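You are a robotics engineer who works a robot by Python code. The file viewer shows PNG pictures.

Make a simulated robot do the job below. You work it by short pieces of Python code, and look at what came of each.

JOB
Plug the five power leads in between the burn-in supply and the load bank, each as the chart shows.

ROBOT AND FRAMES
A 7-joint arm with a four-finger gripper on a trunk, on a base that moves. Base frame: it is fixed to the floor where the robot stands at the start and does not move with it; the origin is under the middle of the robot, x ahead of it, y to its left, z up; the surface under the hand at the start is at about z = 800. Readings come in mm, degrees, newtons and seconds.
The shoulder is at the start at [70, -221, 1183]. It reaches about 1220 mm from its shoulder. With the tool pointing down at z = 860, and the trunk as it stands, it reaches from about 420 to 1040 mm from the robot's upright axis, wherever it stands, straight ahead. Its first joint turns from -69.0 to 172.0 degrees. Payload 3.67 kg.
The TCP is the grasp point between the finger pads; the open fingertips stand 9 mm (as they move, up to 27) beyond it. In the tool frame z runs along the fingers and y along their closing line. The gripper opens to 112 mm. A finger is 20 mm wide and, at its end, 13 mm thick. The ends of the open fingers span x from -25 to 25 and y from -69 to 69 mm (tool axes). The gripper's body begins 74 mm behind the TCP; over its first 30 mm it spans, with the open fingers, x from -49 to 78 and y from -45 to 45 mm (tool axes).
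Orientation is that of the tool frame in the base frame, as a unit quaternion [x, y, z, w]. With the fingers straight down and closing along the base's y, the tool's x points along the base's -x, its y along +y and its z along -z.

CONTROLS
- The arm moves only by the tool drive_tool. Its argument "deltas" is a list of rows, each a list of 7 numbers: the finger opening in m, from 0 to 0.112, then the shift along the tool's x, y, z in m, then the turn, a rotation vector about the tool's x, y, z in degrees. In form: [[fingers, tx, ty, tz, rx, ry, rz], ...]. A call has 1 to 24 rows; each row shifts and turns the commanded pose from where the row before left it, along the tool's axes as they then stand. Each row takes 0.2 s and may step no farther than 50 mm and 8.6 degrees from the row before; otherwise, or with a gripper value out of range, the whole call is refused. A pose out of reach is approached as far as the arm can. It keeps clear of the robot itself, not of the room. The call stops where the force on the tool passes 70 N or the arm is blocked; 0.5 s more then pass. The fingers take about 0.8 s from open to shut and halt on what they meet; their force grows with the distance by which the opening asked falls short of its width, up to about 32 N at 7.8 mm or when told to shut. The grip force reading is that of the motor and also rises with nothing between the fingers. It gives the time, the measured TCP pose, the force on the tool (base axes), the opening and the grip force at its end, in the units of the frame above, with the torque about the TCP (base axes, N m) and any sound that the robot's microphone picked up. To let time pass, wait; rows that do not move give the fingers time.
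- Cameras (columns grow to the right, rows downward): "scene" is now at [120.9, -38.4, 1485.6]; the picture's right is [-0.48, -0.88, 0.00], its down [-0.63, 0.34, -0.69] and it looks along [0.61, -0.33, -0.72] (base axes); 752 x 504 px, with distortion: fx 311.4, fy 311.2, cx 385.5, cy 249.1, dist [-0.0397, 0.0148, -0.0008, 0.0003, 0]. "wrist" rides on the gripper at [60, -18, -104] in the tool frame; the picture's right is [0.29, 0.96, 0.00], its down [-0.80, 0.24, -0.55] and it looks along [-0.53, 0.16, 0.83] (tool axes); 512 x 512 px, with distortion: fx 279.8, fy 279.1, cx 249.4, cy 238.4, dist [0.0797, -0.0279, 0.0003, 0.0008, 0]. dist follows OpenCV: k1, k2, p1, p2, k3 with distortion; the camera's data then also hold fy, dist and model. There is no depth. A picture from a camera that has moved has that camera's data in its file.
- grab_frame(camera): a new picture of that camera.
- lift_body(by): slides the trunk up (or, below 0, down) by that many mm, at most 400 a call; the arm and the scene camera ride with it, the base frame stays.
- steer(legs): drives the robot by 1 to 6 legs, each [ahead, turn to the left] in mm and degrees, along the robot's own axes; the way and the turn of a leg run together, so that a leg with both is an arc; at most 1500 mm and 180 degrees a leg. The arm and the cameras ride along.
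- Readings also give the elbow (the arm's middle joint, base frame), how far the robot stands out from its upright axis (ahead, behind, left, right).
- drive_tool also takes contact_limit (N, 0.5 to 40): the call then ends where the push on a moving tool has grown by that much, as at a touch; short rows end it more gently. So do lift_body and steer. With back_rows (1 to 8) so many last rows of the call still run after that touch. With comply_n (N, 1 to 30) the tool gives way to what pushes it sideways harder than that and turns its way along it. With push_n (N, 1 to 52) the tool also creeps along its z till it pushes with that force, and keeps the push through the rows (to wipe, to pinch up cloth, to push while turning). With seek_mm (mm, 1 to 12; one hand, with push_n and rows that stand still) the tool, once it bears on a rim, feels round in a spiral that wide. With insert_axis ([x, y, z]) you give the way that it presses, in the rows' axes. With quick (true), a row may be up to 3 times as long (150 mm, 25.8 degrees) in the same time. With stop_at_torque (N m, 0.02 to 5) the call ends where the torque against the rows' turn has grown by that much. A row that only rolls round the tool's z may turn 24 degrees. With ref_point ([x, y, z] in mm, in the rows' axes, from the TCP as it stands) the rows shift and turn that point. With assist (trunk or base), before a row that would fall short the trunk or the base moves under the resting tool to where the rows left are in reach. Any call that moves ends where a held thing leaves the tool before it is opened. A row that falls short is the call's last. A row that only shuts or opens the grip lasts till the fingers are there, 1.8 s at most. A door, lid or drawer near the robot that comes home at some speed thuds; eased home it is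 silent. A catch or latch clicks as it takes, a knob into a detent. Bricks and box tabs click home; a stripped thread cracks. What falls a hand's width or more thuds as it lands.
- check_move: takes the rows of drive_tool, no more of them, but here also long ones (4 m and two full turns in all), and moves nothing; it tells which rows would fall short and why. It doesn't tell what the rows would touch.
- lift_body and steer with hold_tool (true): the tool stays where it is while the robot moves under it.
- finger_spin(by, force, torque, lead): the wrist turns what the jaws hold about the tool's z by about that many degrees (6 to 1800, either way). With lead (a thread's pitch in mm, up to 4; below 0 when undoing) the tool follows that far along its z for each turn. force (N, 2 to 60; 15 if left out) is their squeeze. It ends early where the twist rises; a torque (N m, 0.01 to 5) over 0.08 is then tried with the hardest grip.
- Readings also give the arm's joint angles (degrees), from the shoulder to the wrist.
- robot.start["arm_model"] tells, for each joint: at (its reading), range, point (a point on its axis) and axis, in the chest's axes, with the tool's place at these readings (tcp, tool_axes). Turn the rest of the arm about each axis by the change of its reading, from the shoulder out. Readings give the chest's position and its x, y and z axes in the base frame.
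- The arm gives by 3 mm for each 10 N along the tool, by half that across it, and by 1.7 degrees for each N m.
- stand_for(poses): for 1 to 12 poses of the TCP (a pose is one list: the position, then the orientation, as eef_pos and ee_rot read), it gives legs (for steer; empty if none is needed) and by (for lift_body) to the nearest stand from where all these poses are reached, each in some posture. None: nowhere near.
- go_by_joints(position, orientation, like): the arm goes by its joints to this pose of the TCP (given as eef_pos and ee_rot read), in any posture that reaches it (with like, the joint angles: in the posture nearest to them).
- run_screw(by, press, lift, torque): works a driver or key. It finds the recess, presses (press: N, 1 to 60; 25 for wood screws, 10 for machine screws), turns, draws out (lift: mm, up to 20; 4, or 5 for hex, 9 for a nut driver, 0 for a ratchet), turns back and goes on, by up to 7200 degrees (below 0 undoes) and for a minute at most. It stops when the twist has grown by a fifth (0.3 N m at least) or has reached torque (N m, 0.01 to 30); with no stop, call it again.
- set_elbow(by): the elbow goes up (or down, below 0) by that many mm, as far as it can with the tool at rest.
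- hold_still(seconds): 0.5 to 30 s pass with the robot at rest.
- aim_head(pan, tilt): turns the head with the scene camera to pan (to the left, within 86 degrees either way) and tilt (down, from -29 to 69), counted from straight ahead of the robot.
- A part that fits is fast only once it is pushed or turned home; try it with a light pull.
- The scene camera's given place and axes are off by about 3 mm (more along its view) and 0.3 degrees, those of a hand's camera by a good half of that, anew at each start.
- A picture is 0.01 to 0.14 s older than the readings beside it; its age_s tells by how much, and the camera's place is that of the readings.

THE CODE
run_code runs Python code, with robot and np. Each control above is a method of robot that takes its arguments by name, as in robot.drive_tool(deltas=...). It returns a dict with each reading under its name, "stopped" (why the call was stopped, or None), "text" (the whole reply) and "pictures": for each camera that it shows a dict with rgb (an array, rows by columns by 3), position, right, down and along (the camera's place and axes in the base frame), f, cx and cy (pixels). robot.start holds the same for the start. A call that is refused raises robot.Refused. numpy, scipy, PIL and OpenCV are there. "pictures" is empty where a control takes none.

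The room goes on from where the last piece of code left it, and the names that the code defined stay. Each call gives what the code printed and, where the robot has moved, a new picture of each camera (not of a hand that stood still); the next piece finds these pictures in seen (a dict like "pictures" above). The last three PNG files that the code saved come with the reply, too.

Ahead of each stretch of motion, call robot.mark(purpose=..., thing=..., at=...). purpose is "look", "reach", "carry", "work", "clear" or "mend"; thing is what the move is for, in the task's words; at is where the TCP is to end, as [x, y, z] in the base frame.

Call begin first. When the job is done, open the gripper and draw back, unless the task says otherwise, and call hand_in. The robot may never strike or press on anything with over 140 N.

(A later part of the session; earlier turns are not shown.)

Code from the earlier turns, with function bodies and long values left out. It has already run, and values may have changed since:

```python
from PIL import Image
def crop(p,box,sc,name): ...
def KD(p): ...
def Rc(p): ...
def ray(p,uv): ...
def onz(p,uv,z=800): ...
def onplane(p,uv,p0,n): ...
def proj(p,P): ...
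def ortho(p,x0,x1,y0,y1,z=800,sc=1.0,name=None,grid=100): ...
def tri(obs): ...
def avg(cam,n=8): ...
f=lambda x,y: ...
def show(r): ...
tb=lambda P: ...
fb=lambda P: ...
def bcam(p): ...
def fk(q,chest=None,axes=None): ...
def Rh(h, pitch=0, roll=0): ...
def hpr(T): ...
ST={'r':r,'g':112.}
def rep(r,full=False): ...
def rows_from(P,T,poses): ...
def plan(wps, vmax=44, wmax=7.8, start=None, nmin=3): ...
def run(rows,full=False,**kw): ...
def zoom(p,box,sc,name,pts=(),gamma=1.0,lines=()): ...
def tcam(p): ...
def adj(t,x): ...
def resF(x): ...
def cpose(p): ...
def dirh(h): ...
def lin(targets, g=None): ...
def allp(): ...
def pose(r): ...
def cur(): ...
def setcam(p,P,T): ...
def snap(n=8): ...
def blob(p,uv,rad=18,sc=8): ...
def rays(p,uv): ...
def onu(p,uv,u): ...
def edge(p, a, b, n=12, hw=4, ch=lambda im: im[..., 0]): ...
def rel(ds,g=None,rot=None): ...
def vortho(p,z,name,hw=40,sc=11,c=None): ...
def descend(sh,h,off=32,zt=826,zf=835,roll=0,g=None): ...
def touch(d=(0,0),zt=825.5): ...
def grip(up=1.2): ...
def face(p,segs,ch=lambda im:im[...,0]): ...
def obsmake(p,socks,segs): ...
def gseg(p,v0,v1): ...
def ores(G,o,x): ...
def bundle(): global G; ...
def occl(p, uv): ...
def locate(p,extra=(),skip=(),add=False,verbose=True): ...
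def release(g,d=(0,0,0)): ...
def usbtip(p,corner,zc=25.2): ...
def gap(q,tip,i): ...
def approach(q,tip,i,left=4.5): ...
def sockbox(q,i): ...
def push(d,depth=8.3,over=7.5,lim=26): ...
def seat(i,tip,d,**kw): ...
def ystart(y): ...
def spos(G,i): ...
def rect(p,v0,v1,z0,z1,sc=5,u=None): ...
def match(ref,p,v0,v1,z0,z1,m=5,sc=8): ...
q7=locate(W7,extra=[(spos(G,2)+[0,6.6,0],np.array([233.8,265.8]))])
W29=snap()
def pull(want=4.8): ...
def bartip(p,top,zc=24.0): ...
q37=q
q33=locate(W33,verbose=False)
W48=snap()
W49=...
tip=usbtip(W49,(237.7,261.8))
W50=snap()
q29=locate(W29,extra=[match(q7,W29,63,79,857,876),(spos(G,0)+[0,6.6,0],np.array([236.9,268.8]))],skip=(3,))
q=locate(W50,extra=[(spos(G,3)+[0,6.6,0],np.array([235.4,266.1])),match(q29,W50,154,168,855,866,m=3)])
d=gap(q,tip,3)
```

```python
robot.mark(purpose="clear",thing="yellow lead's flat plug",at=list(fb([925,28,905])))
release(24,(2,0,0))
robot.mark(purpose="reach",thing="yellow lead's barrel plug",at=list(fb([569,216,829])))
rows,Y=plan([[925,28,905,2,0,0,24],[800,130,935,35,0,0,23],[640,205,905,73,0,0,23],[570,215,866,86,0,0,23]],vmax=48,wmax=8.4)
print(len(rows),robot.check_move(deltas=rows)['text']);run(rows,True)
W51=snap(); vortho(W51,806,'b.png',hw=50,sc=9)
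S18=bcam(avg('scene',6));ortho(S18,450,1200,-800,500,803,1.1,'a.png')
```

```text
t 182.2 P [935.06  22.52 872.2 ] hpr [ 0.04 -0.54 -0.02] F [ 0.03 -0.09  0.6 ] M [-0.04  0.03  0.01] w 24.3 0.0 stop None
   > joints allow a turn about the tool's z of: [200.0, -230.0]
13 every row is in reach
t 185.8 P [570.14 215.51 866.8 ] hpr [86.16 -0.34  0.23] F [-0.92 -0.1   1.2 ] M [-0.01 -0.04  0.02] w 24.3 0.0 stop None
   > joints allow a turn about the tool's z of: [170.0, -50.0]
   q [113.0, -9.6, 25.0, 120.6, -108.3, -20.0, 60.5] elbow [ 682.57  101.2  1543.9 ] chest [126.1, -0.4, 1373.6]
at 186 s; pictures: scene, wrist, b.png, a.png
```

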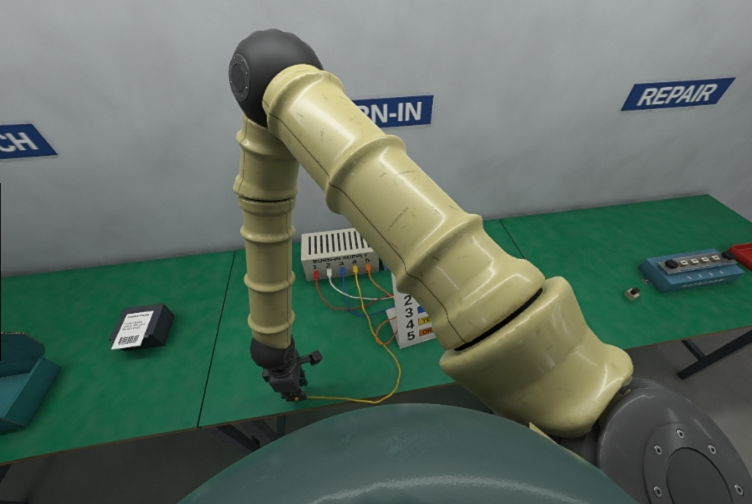

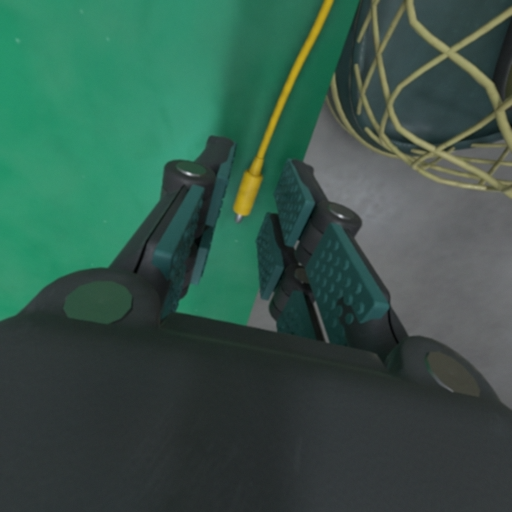

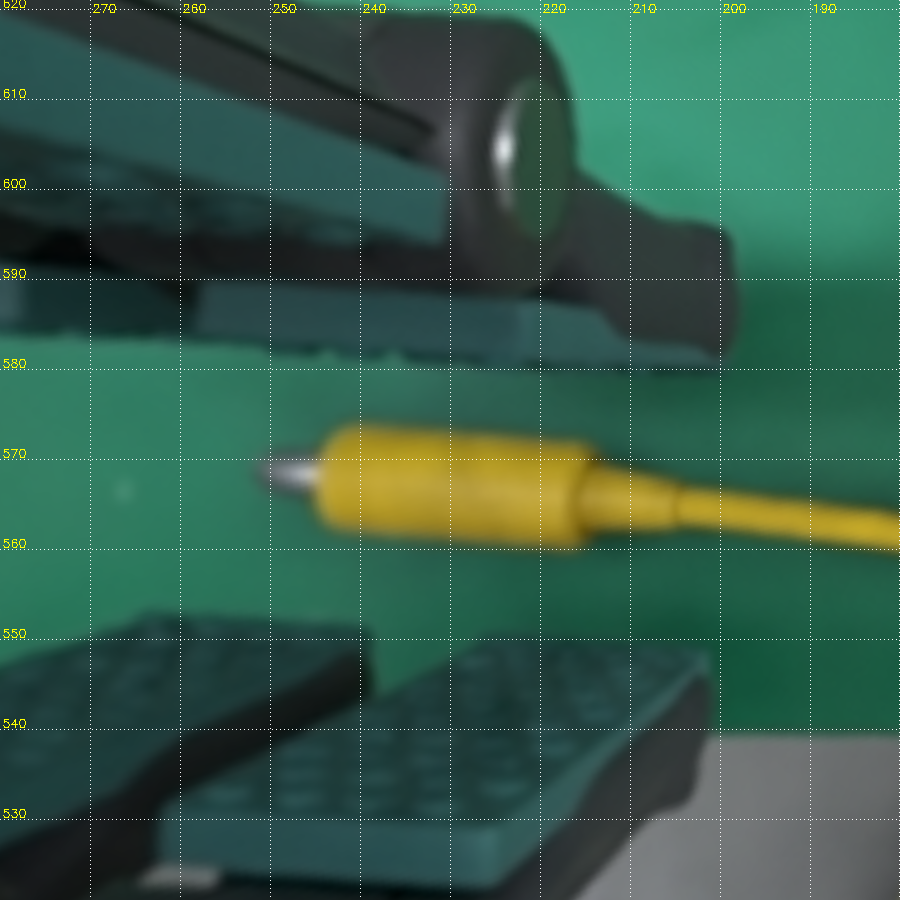

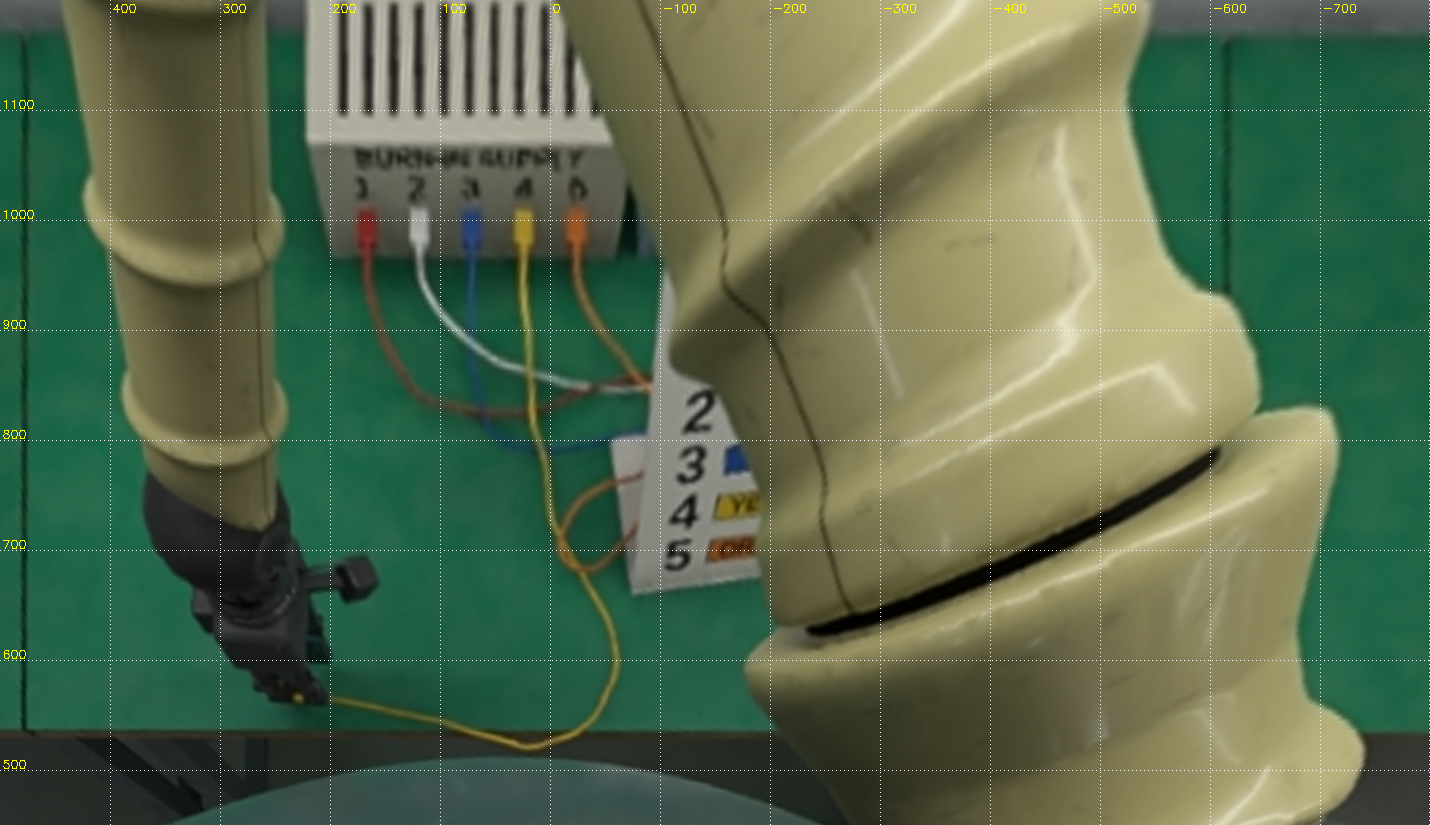

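```python
tg=descend((568.2,241.8),84.8,off=31.8,zf=835)
touch((0,0),823.5)
grip(1.5)
W52=snap(); zoom(W52,(200,170,280,280),8,'c.png',gamma=.8)
if 10.5<ST['r']['grip_width']<13.5:
    robot.mark(purpose="carry",thing="yellow lead's barrel plug to load socket D",at=list(fb([921,-258,871])))
    rows,Y=plan([[576,210,868,82,0,0,0],[765,150,925,52,0,0,0],[884,30,945,22,0,0,0],[902,-150,940,3,0,0,0],[906,-243,905,0,0,0,0],[908,-257.6,874,0,0,0,0]],vmax=46,wmax=8.4)
    t=robot.check_move(deltas=rows[:24])['text'];print(len(rows),t)
    if 'every row' in t:
        run(rows,True)
        W53=snap(); 
        S19=bcam(avg('scene',6));ortho(S19,450,1200,-800,500,803,1.1,'b.png')
        q=locate(W53);zoom(W53,(190,200,270,310),9,'a.png',gamma=.7,lines=sockbox(q,8));print(proj(q,spos(G,8)))
```

```text
t 186.7 P [565.32 210.4  836.2 ] hpr [84.57  0.24 -0.14] F [-0.06  0.19 -0.2 ] M [-0.03 -0.02  0.  ] w 24.3 0.0 stop None
   > joints allow a turn about the tool's z of: [180.0, -50.0]
t 188.0 P [565.07 209.9  827.2 ] hpr [84.54  0.25 -0.11] F [0.6  0.73 0.1 ] M [ 0.    0.02 -0.02] w 24.3 0.0 stop stopped in row 4: the force on the tool changed by as much as was asked; the commanded pose now lies on the row's line, as far along as the tool got
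   > joints allow a turn about the tool's z of: [180.0, -60.0]
   > stopped in row 4: the force on the tool changed by as much as was asked; the commanded pose now lies on the row's line, as far along as the tool got
t 188.8 P [565.44 210.66 828.7 ] hpr [84.55  0.26 -0.13] F [ 0.44  0.25 -0.6 ] M [0.   0.   0.01] w 12.2 32.2 stop None
   > joints allow a turn about the tool's z of: [180.0, -60.0]
18 every row is in reach
t 193.0 P [ 908.73 -258.56  876.9 ] hpr [-0.01 -0.02 -0.16] F [ 0.13 -0.38  0.5 ] M [-0.02  0.02  0.01] w 12.2 32.1 stop None
   > joints allow a turn about the tool's z of: [230.0, -220.0]
   q [117.5, 43.0, 4.6, 97.1, -59.7, -26.7, 37.3] elbow [ 703.54 -370.55 1515.5 ] chest [125.7, -0.1, 1374.2]
  located [ 908.32 -258.56  876.63] [ 0.02 -0.02 -0.18] corr [-0.41  0.   -0.27 -0.02  0.01  0.03] n 0 [4, 4] maxres 0.63
[221.16 277.46]
at 193 s; pictures: scene, wrist, c.png, b.png, a.png
```

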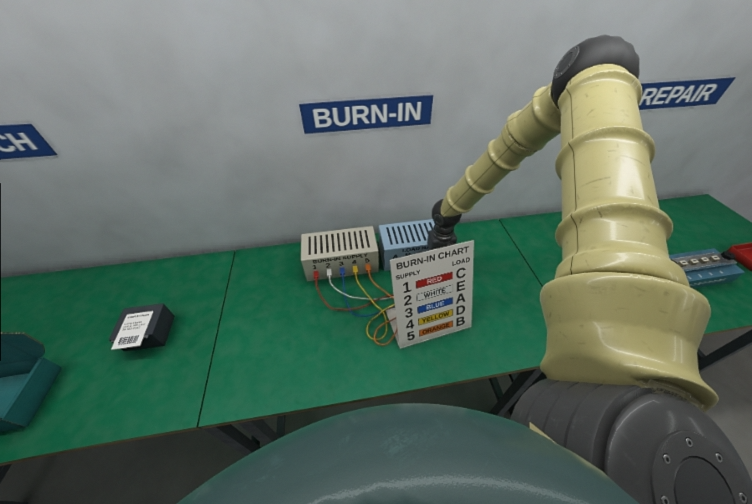

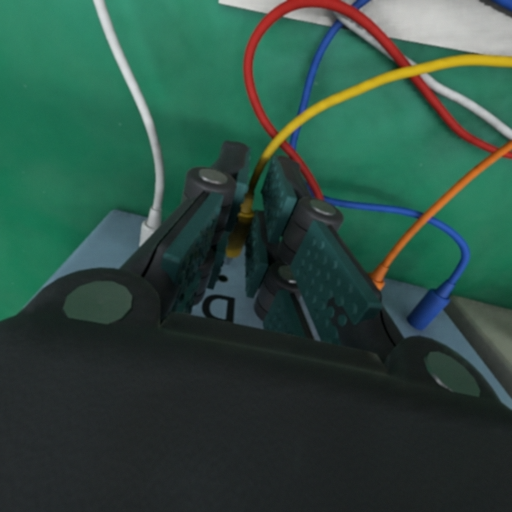

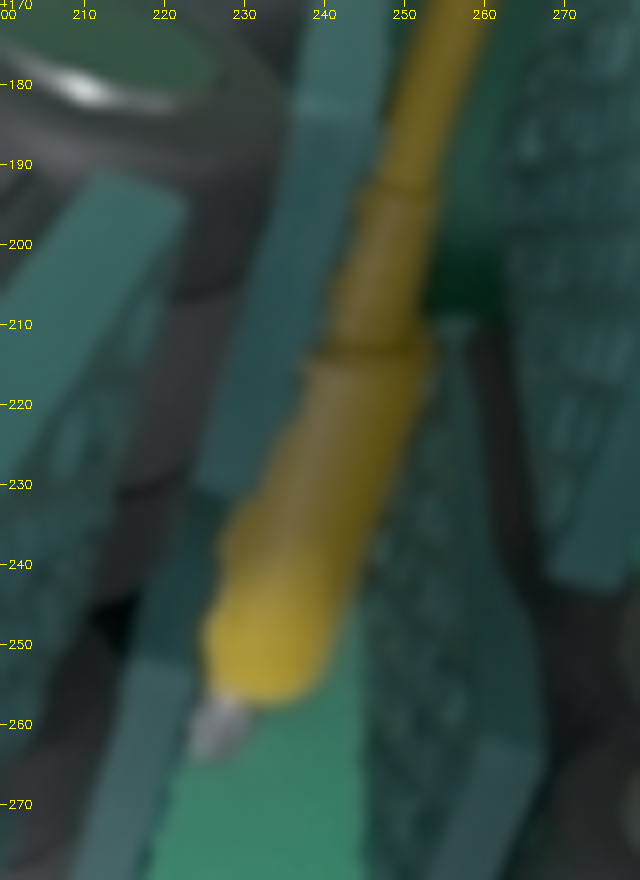

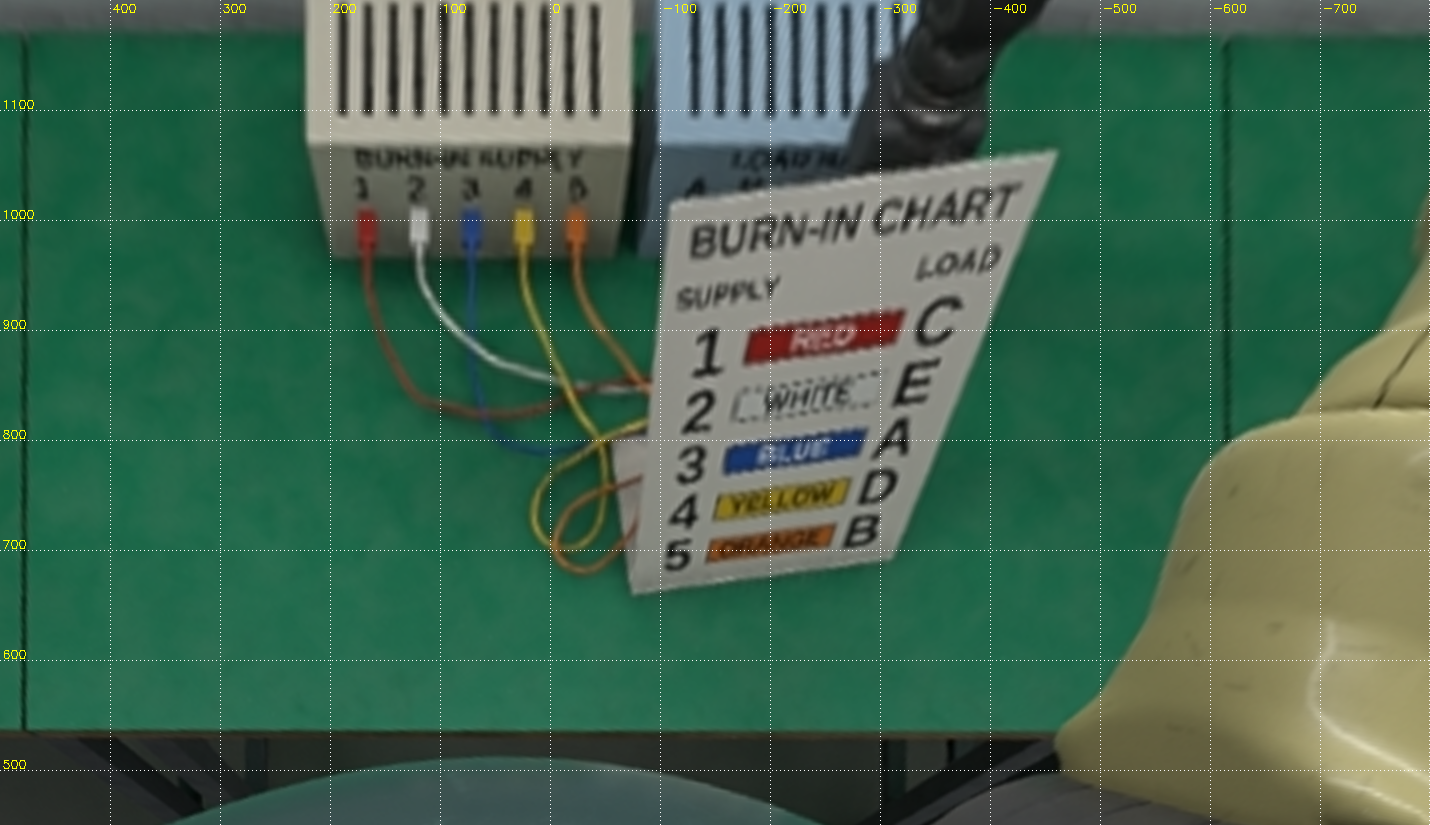

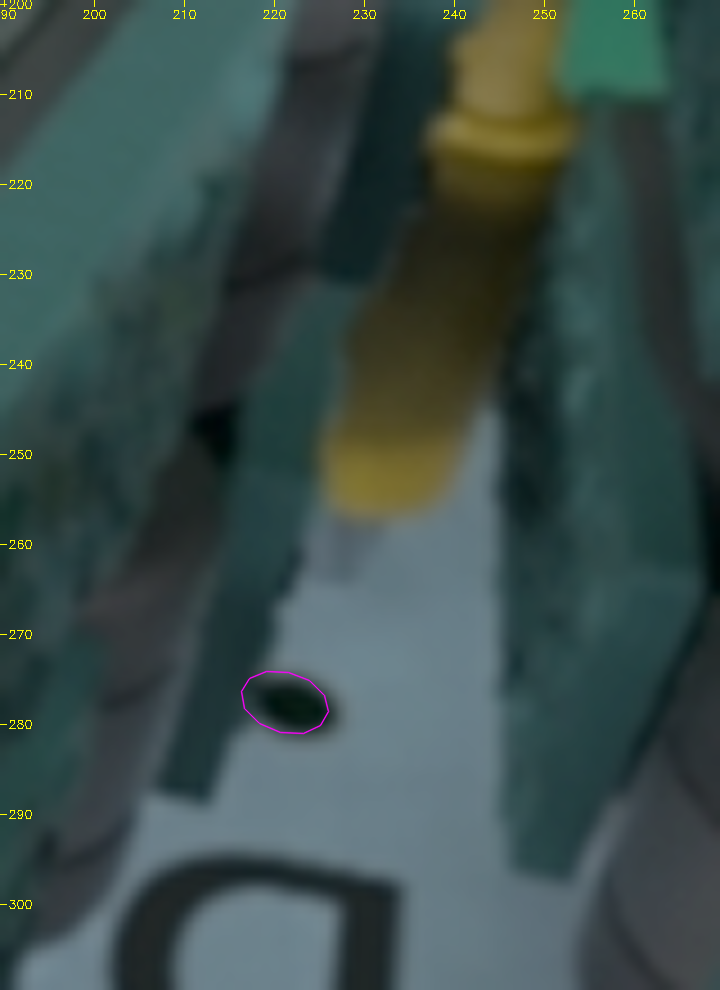

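```python
q53=q=locate(W53,extra=[(8,np.array([222.2,278.0]))])
tip=bartip(W53,(226.1,264.7),24.3);gap(q,tip,8)
robot.mark(purpose="work",thing="yellow lead's barrel plug into load socket D",at=list(fb([934,-258,871])))
approach(q,tip,8,5.5)
W54=snap(); q=locate(W54); d=gap(q,tip,8)
zoom(W54,(200,235,260,295),12,'a.png',gamma=.6,lines=sockbox(q,8));print(proj(q,spos(G,8)))
```

```text
located [ 908.52 -259.21  876.21] [ 0.01 -0.03 -0.18] corr [-0.22 -0.65 -0.69 -0.02 -0.    0.02] n 1 [4, 4] maxres 0.74
tip in tool [-41.8    0.25  24.3 ]
to socket [17.11  1.46 -4.94] hpr [ 0.01 -0.03 -0.18]
t 193.9 P [ 920.42 -255.36  869.7 ] hpr [0.   0.06 0.3 ] F [ 0.76 -0.69  0.1 ] M [-0.   -0.02 -0.02] w 12.2 31.3 stop None
   > joints allow a turn about the tool's z of: [230.0, -210.0]
  located [ 920.52 -255.36  869.76] [0.03 0.06 0.28] corr [ 0.1   0.    0.06 -0.01 -0.    0.02] n 0 [3, 4] maxres 0.39
to socket [ 5.14 -2.59  1.58] hpr [0.03 0.06 0.28]
[219.45 269.1 ]
at 194 s; pictures: scene, wrist, a.png
```

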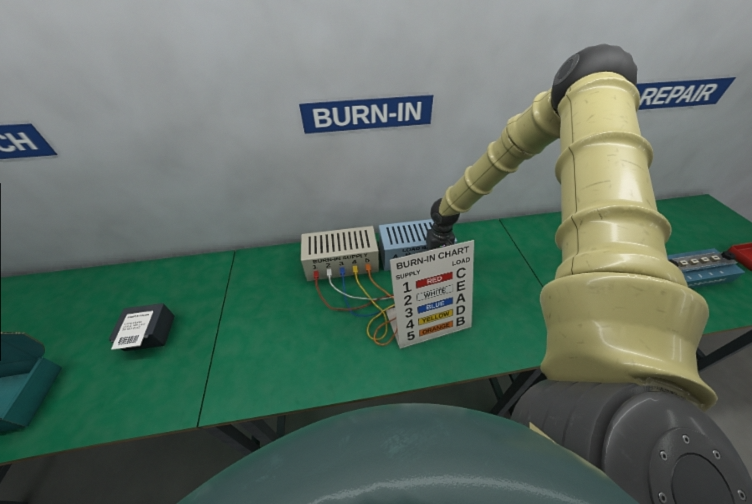

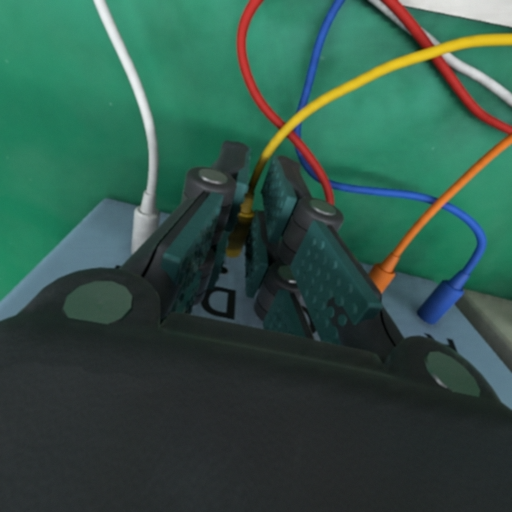

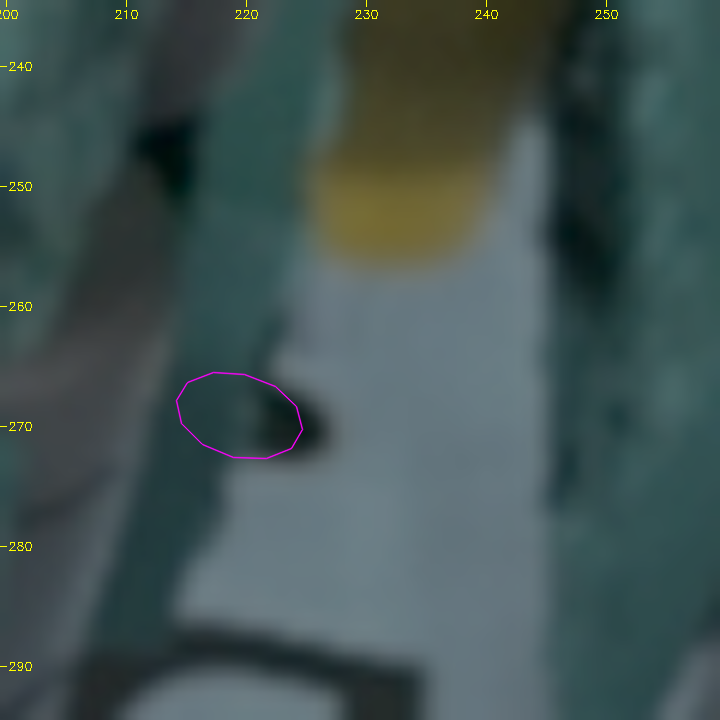

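```python
def vedge(p,zs):
    o=[]
    for z in zs:
        g=proj(p,[G[1],-341,z]);g2=proj(p,[G[1],-341,z+1]);e=edge(p,g,g2,n=1,hw=6)[0];o.append((onu(p,e,G[1]),e))
    return o
print([x[0][1].round(2) for x in vedge(q33,range(806,826,3))])
q=locate(W54,extra=[(8,np.array([221.7,269.5]))]); d=gap(q,tip,8)
print([x[0][1].round(2) for x in vedge(q,range(806,880,8))])
print([x[0][1].round(2) for x in vedge(q53,range(806,860,8))])
q=locate(W54,extra=[(8,np.array([221.7,269.5])),match(q33,W54,-346,-332,796,815,m=3)]); d=gap(q,tip,8)
a=ortho(q,915,975,-142,-102,847,12,None,10);b=ortho(q37,915,975,-142,-102,847,12,None,10);c=ortho(q33,915,975,-142,-102,847,12,None,10)
Image.fromarray((255*(np.hstack([a,b,c])/255.)**.7).astype(np.uint8)).save('a.png')
```

```text
[np.float64(-340.47), np.float64(-340.4), np.float64(-340.41), np.float64(-340.42), np.float64(-340.35), np.float64(-340.29), np.float64(-340.44)]
  located [ 920.51 -256.68  869.84] [0.03 0.07 0.28] corr [ 0.08 -1.32  0.14 -0.02  0.    0.02] n 1 [3, 4] maxres 0.32
to socket [ 5.16 -1.27  1.5 ] hpr [0.03 0.07 0.28]
[np.float64(-341.14), np.float64(-341.26), np.float64(-341.25), np.float64(-341.24), np.float64(-341.12), np.float64(-341.17), np.float64(-341.05), np.float64(-341.05), np.float64(-341.05), np.float64(-341.0)]
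[np.float64(-341.86), np.float64(-341.9), np.float64(-341.87), np.float64(-341.9), np.float64(-341.87), np.float64(-341.89), np.float64(-341.8)]
  match 0.99 [ 0.    0.5  -0.75]
  located [ 921.19 -256.53  868.96] [0.06 0.08 0.29] corr [ 0.77 -1.17 -0.74 -0.01  0.02  0.06] n 2 [3, 4] maxres 0.63
to socket [ 4.48 -1.45  2.39] hpr [0.06 0.08 0.29]
at 194 s; pictures: a.png
```

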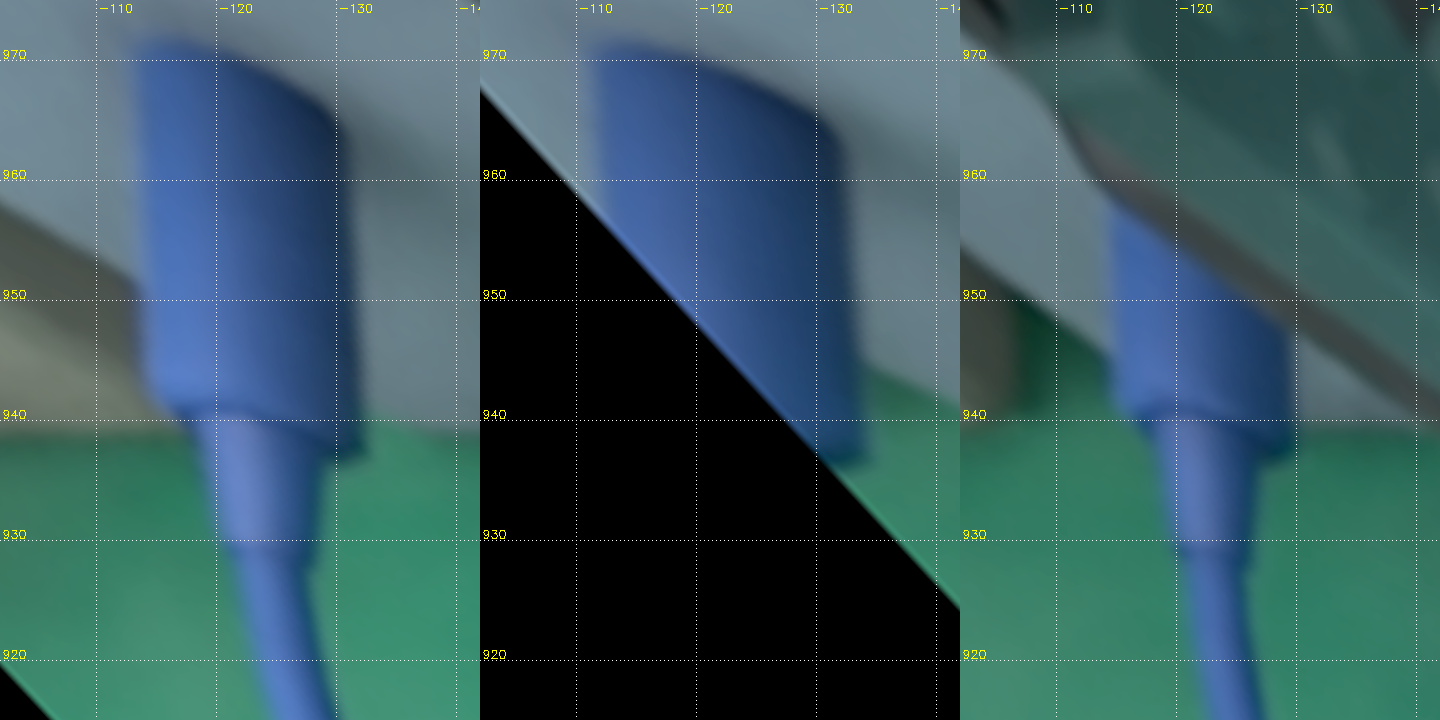

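```python
d=np.array([4.6,-1.35,2.0])
seat(8,tip,d,depth=8.5,over=8,lim=30)
```

```text
t 195.6 P [ 933.49 -256.87  872.8 ] hpr [0.1  0.73 0.39] F [-18.89   4.09   4.1 ] M [0.12 0.27 0.09] w 12.2 32.0 stop None
   > joints allow a turn about the tool's z of: [230.0, -210.0]
   > heard: snap
to socket [-7.65 -1.2  -1.03] hpr [0.14 0.73 0.37]
t 196.5 P [ 933.14 -256.78  872.3 ] hpr [-0.03 -0.05  0.35] F [ 4.11  1.59 -1.9 ] M [-0.01 -0.    0.01] w 12.2 31.9 stop None
   > mean force: [3.01, -0.16, -2.0]
   > joints allow a turn about the tool's z of: [230.0, -210.0]
to socket [-7.62 -1.19 -1.1 ] hpr [ 0.02 -0.05  0.32]
at 197 s; pictures: scene, wrist, a.png
```

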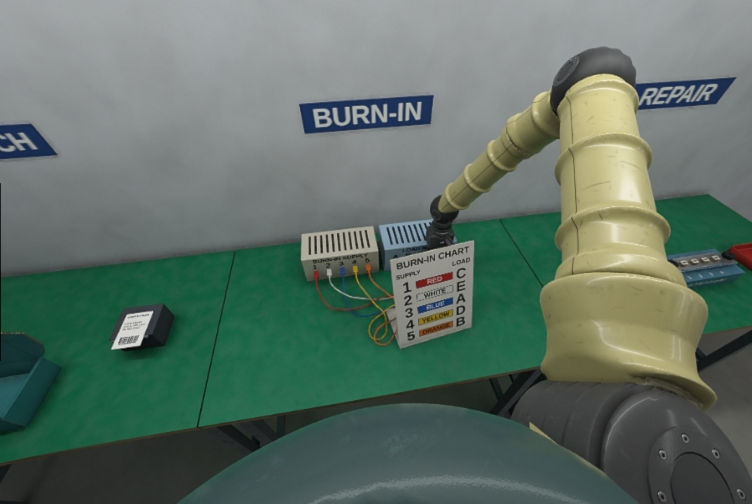

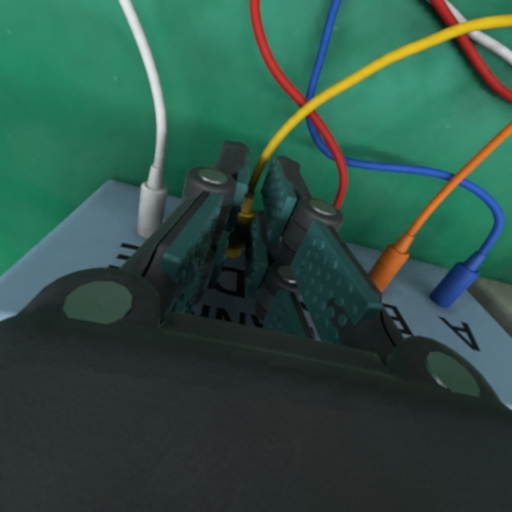

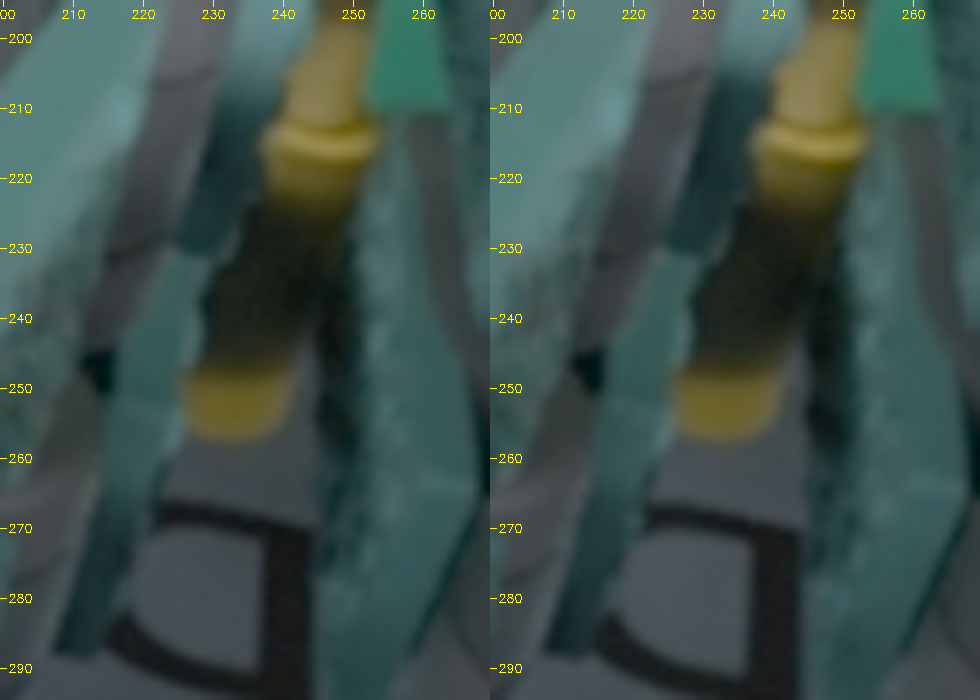

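```python
robot.mark(purpose="clear",thing="yellow lead's barrel plug",at=list(fb([918,-200,1160])))
release(23,(1.5,0,-.4))
rows,Y=plan([[925,-256,905,0,0,0,26],[918,-222,945,0,0,0,112]],nmin=5)
run(rows,True)
W55=snap(12)
a=ortho(W55,905,1000,-335,-90,847,5.5,None,10);Image.fromarray((255*(a/255.)**.8).astype(np.uint8)).save('a.png')
```

```text
t 197.5 P [ 932.61 -259.59  870.9 ] hpr [-0.    0.04  0.44] F [ 0.09  0.03 -0.1 ] M [0.01 0.03 0.04] w 22.6 0.2 stop None
   > joints allow a turn about the tool's z of: [230.0, -210.0]
t 198.8 P [ 916.28 -220.46  945.8 ] hpr [-0.02 -0.39 -0.07] F [ 0.66  0.54 -0.5 ] M [ 0.   -0.01 -0.02] w 112.1 0.0 stop None
   > joints allow a turn about the tool's z of: [230.0, -220.0]
   q [124.9, 41.3, 4.7, 100.9, -59.0, -31.3, 39.9] elbow [ 690.77 -361.14 1567.7 ] chest [126.0, -1.1, 1373.6]
at 199 s; pictures: scene, wrist, a.png
```

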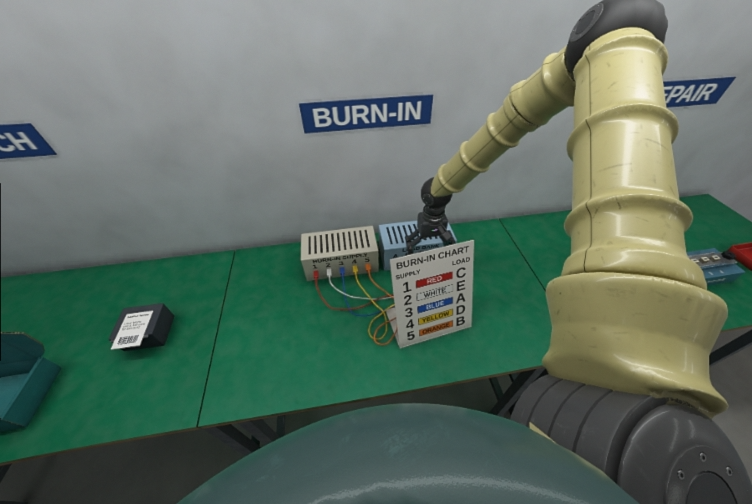

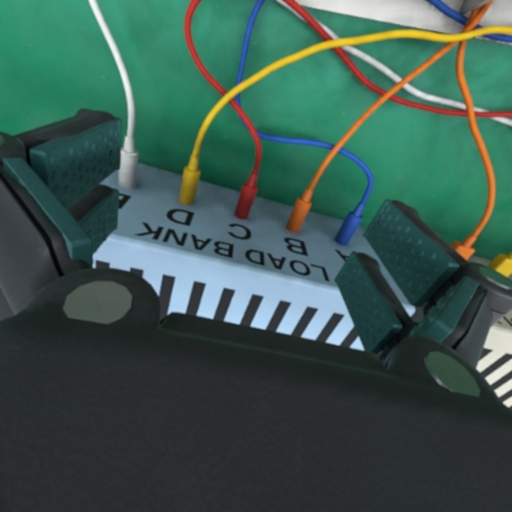

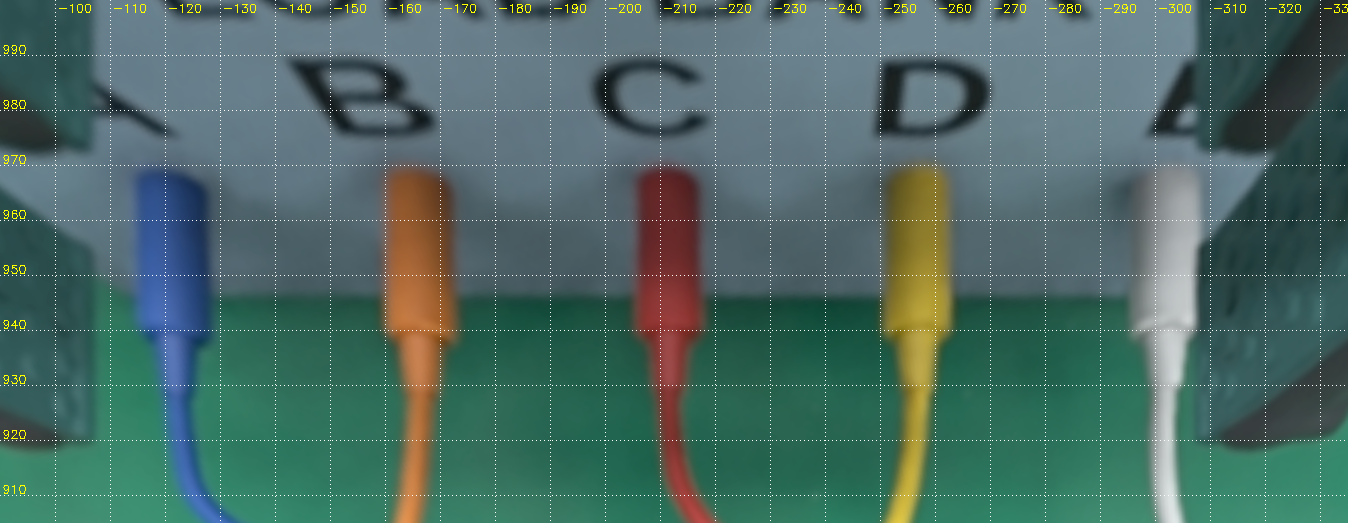

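```python
rows,Y=plan([[915,-215,1170,0,0,0,112]])
run(rows,True)
S20=bcam(avg('scene',8));zoom(S20,(280,200,500,370),6,'a.png')
print([proj(S20,x) for x in([798.4,-300.3,1084.5],[663,-77,800],[695,-312,800])])
```

```text
t 200.7 P [ 917.37 -214.29 1171.2 ] hpr [-0.02  0.27 -0.17] F [-0.06 -0.13 -0.6 ] M [-0.01  0.03  0.  ] w 112.1 0.1 stop None
   > joints allow a turn about the tool's z of: [220.0, -220.0]
   q [148.4, 42.7, 3.1, 105.2, -52.0, -50.6, 34.9] elbow [ 584.81 -407.45 1677.3 ] chest [125.5, -1.1, 1374.5]
[array([473.85, 239.72]), array([400.18, 347.48]), array([470.75, 325.89])]
at 201 s; pictures: scene, wrist, a.png
```

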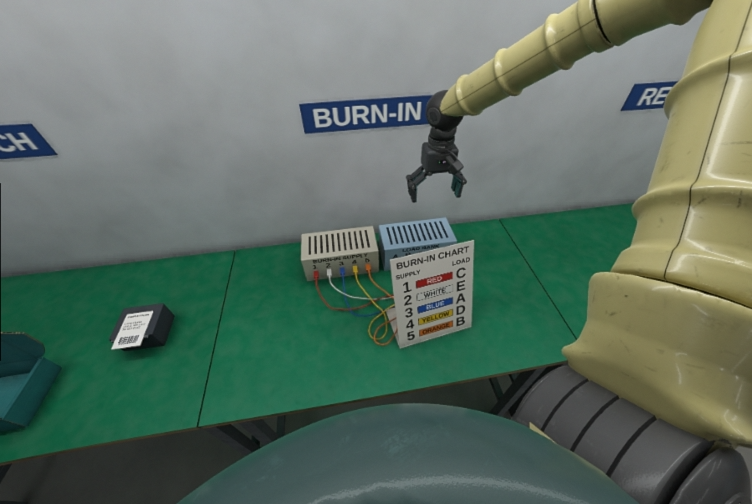

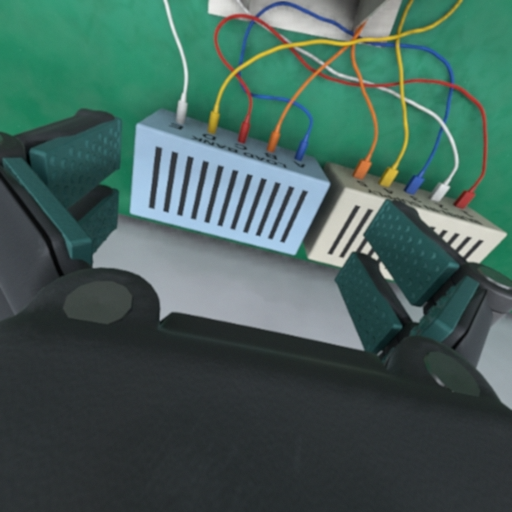

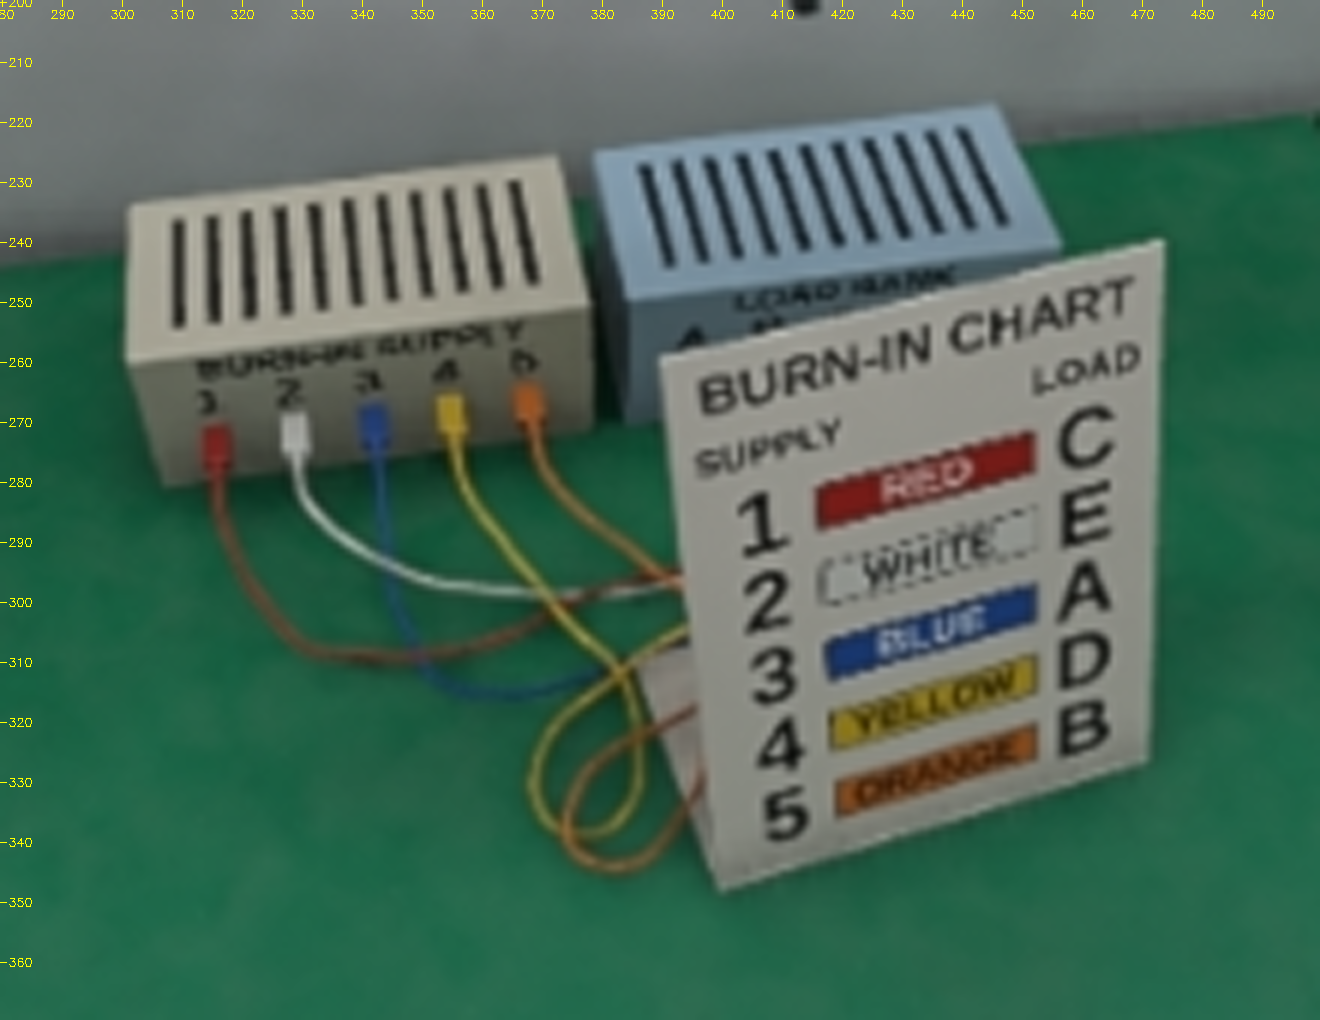

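Request:
hand_in()

```text
Handed in.
```

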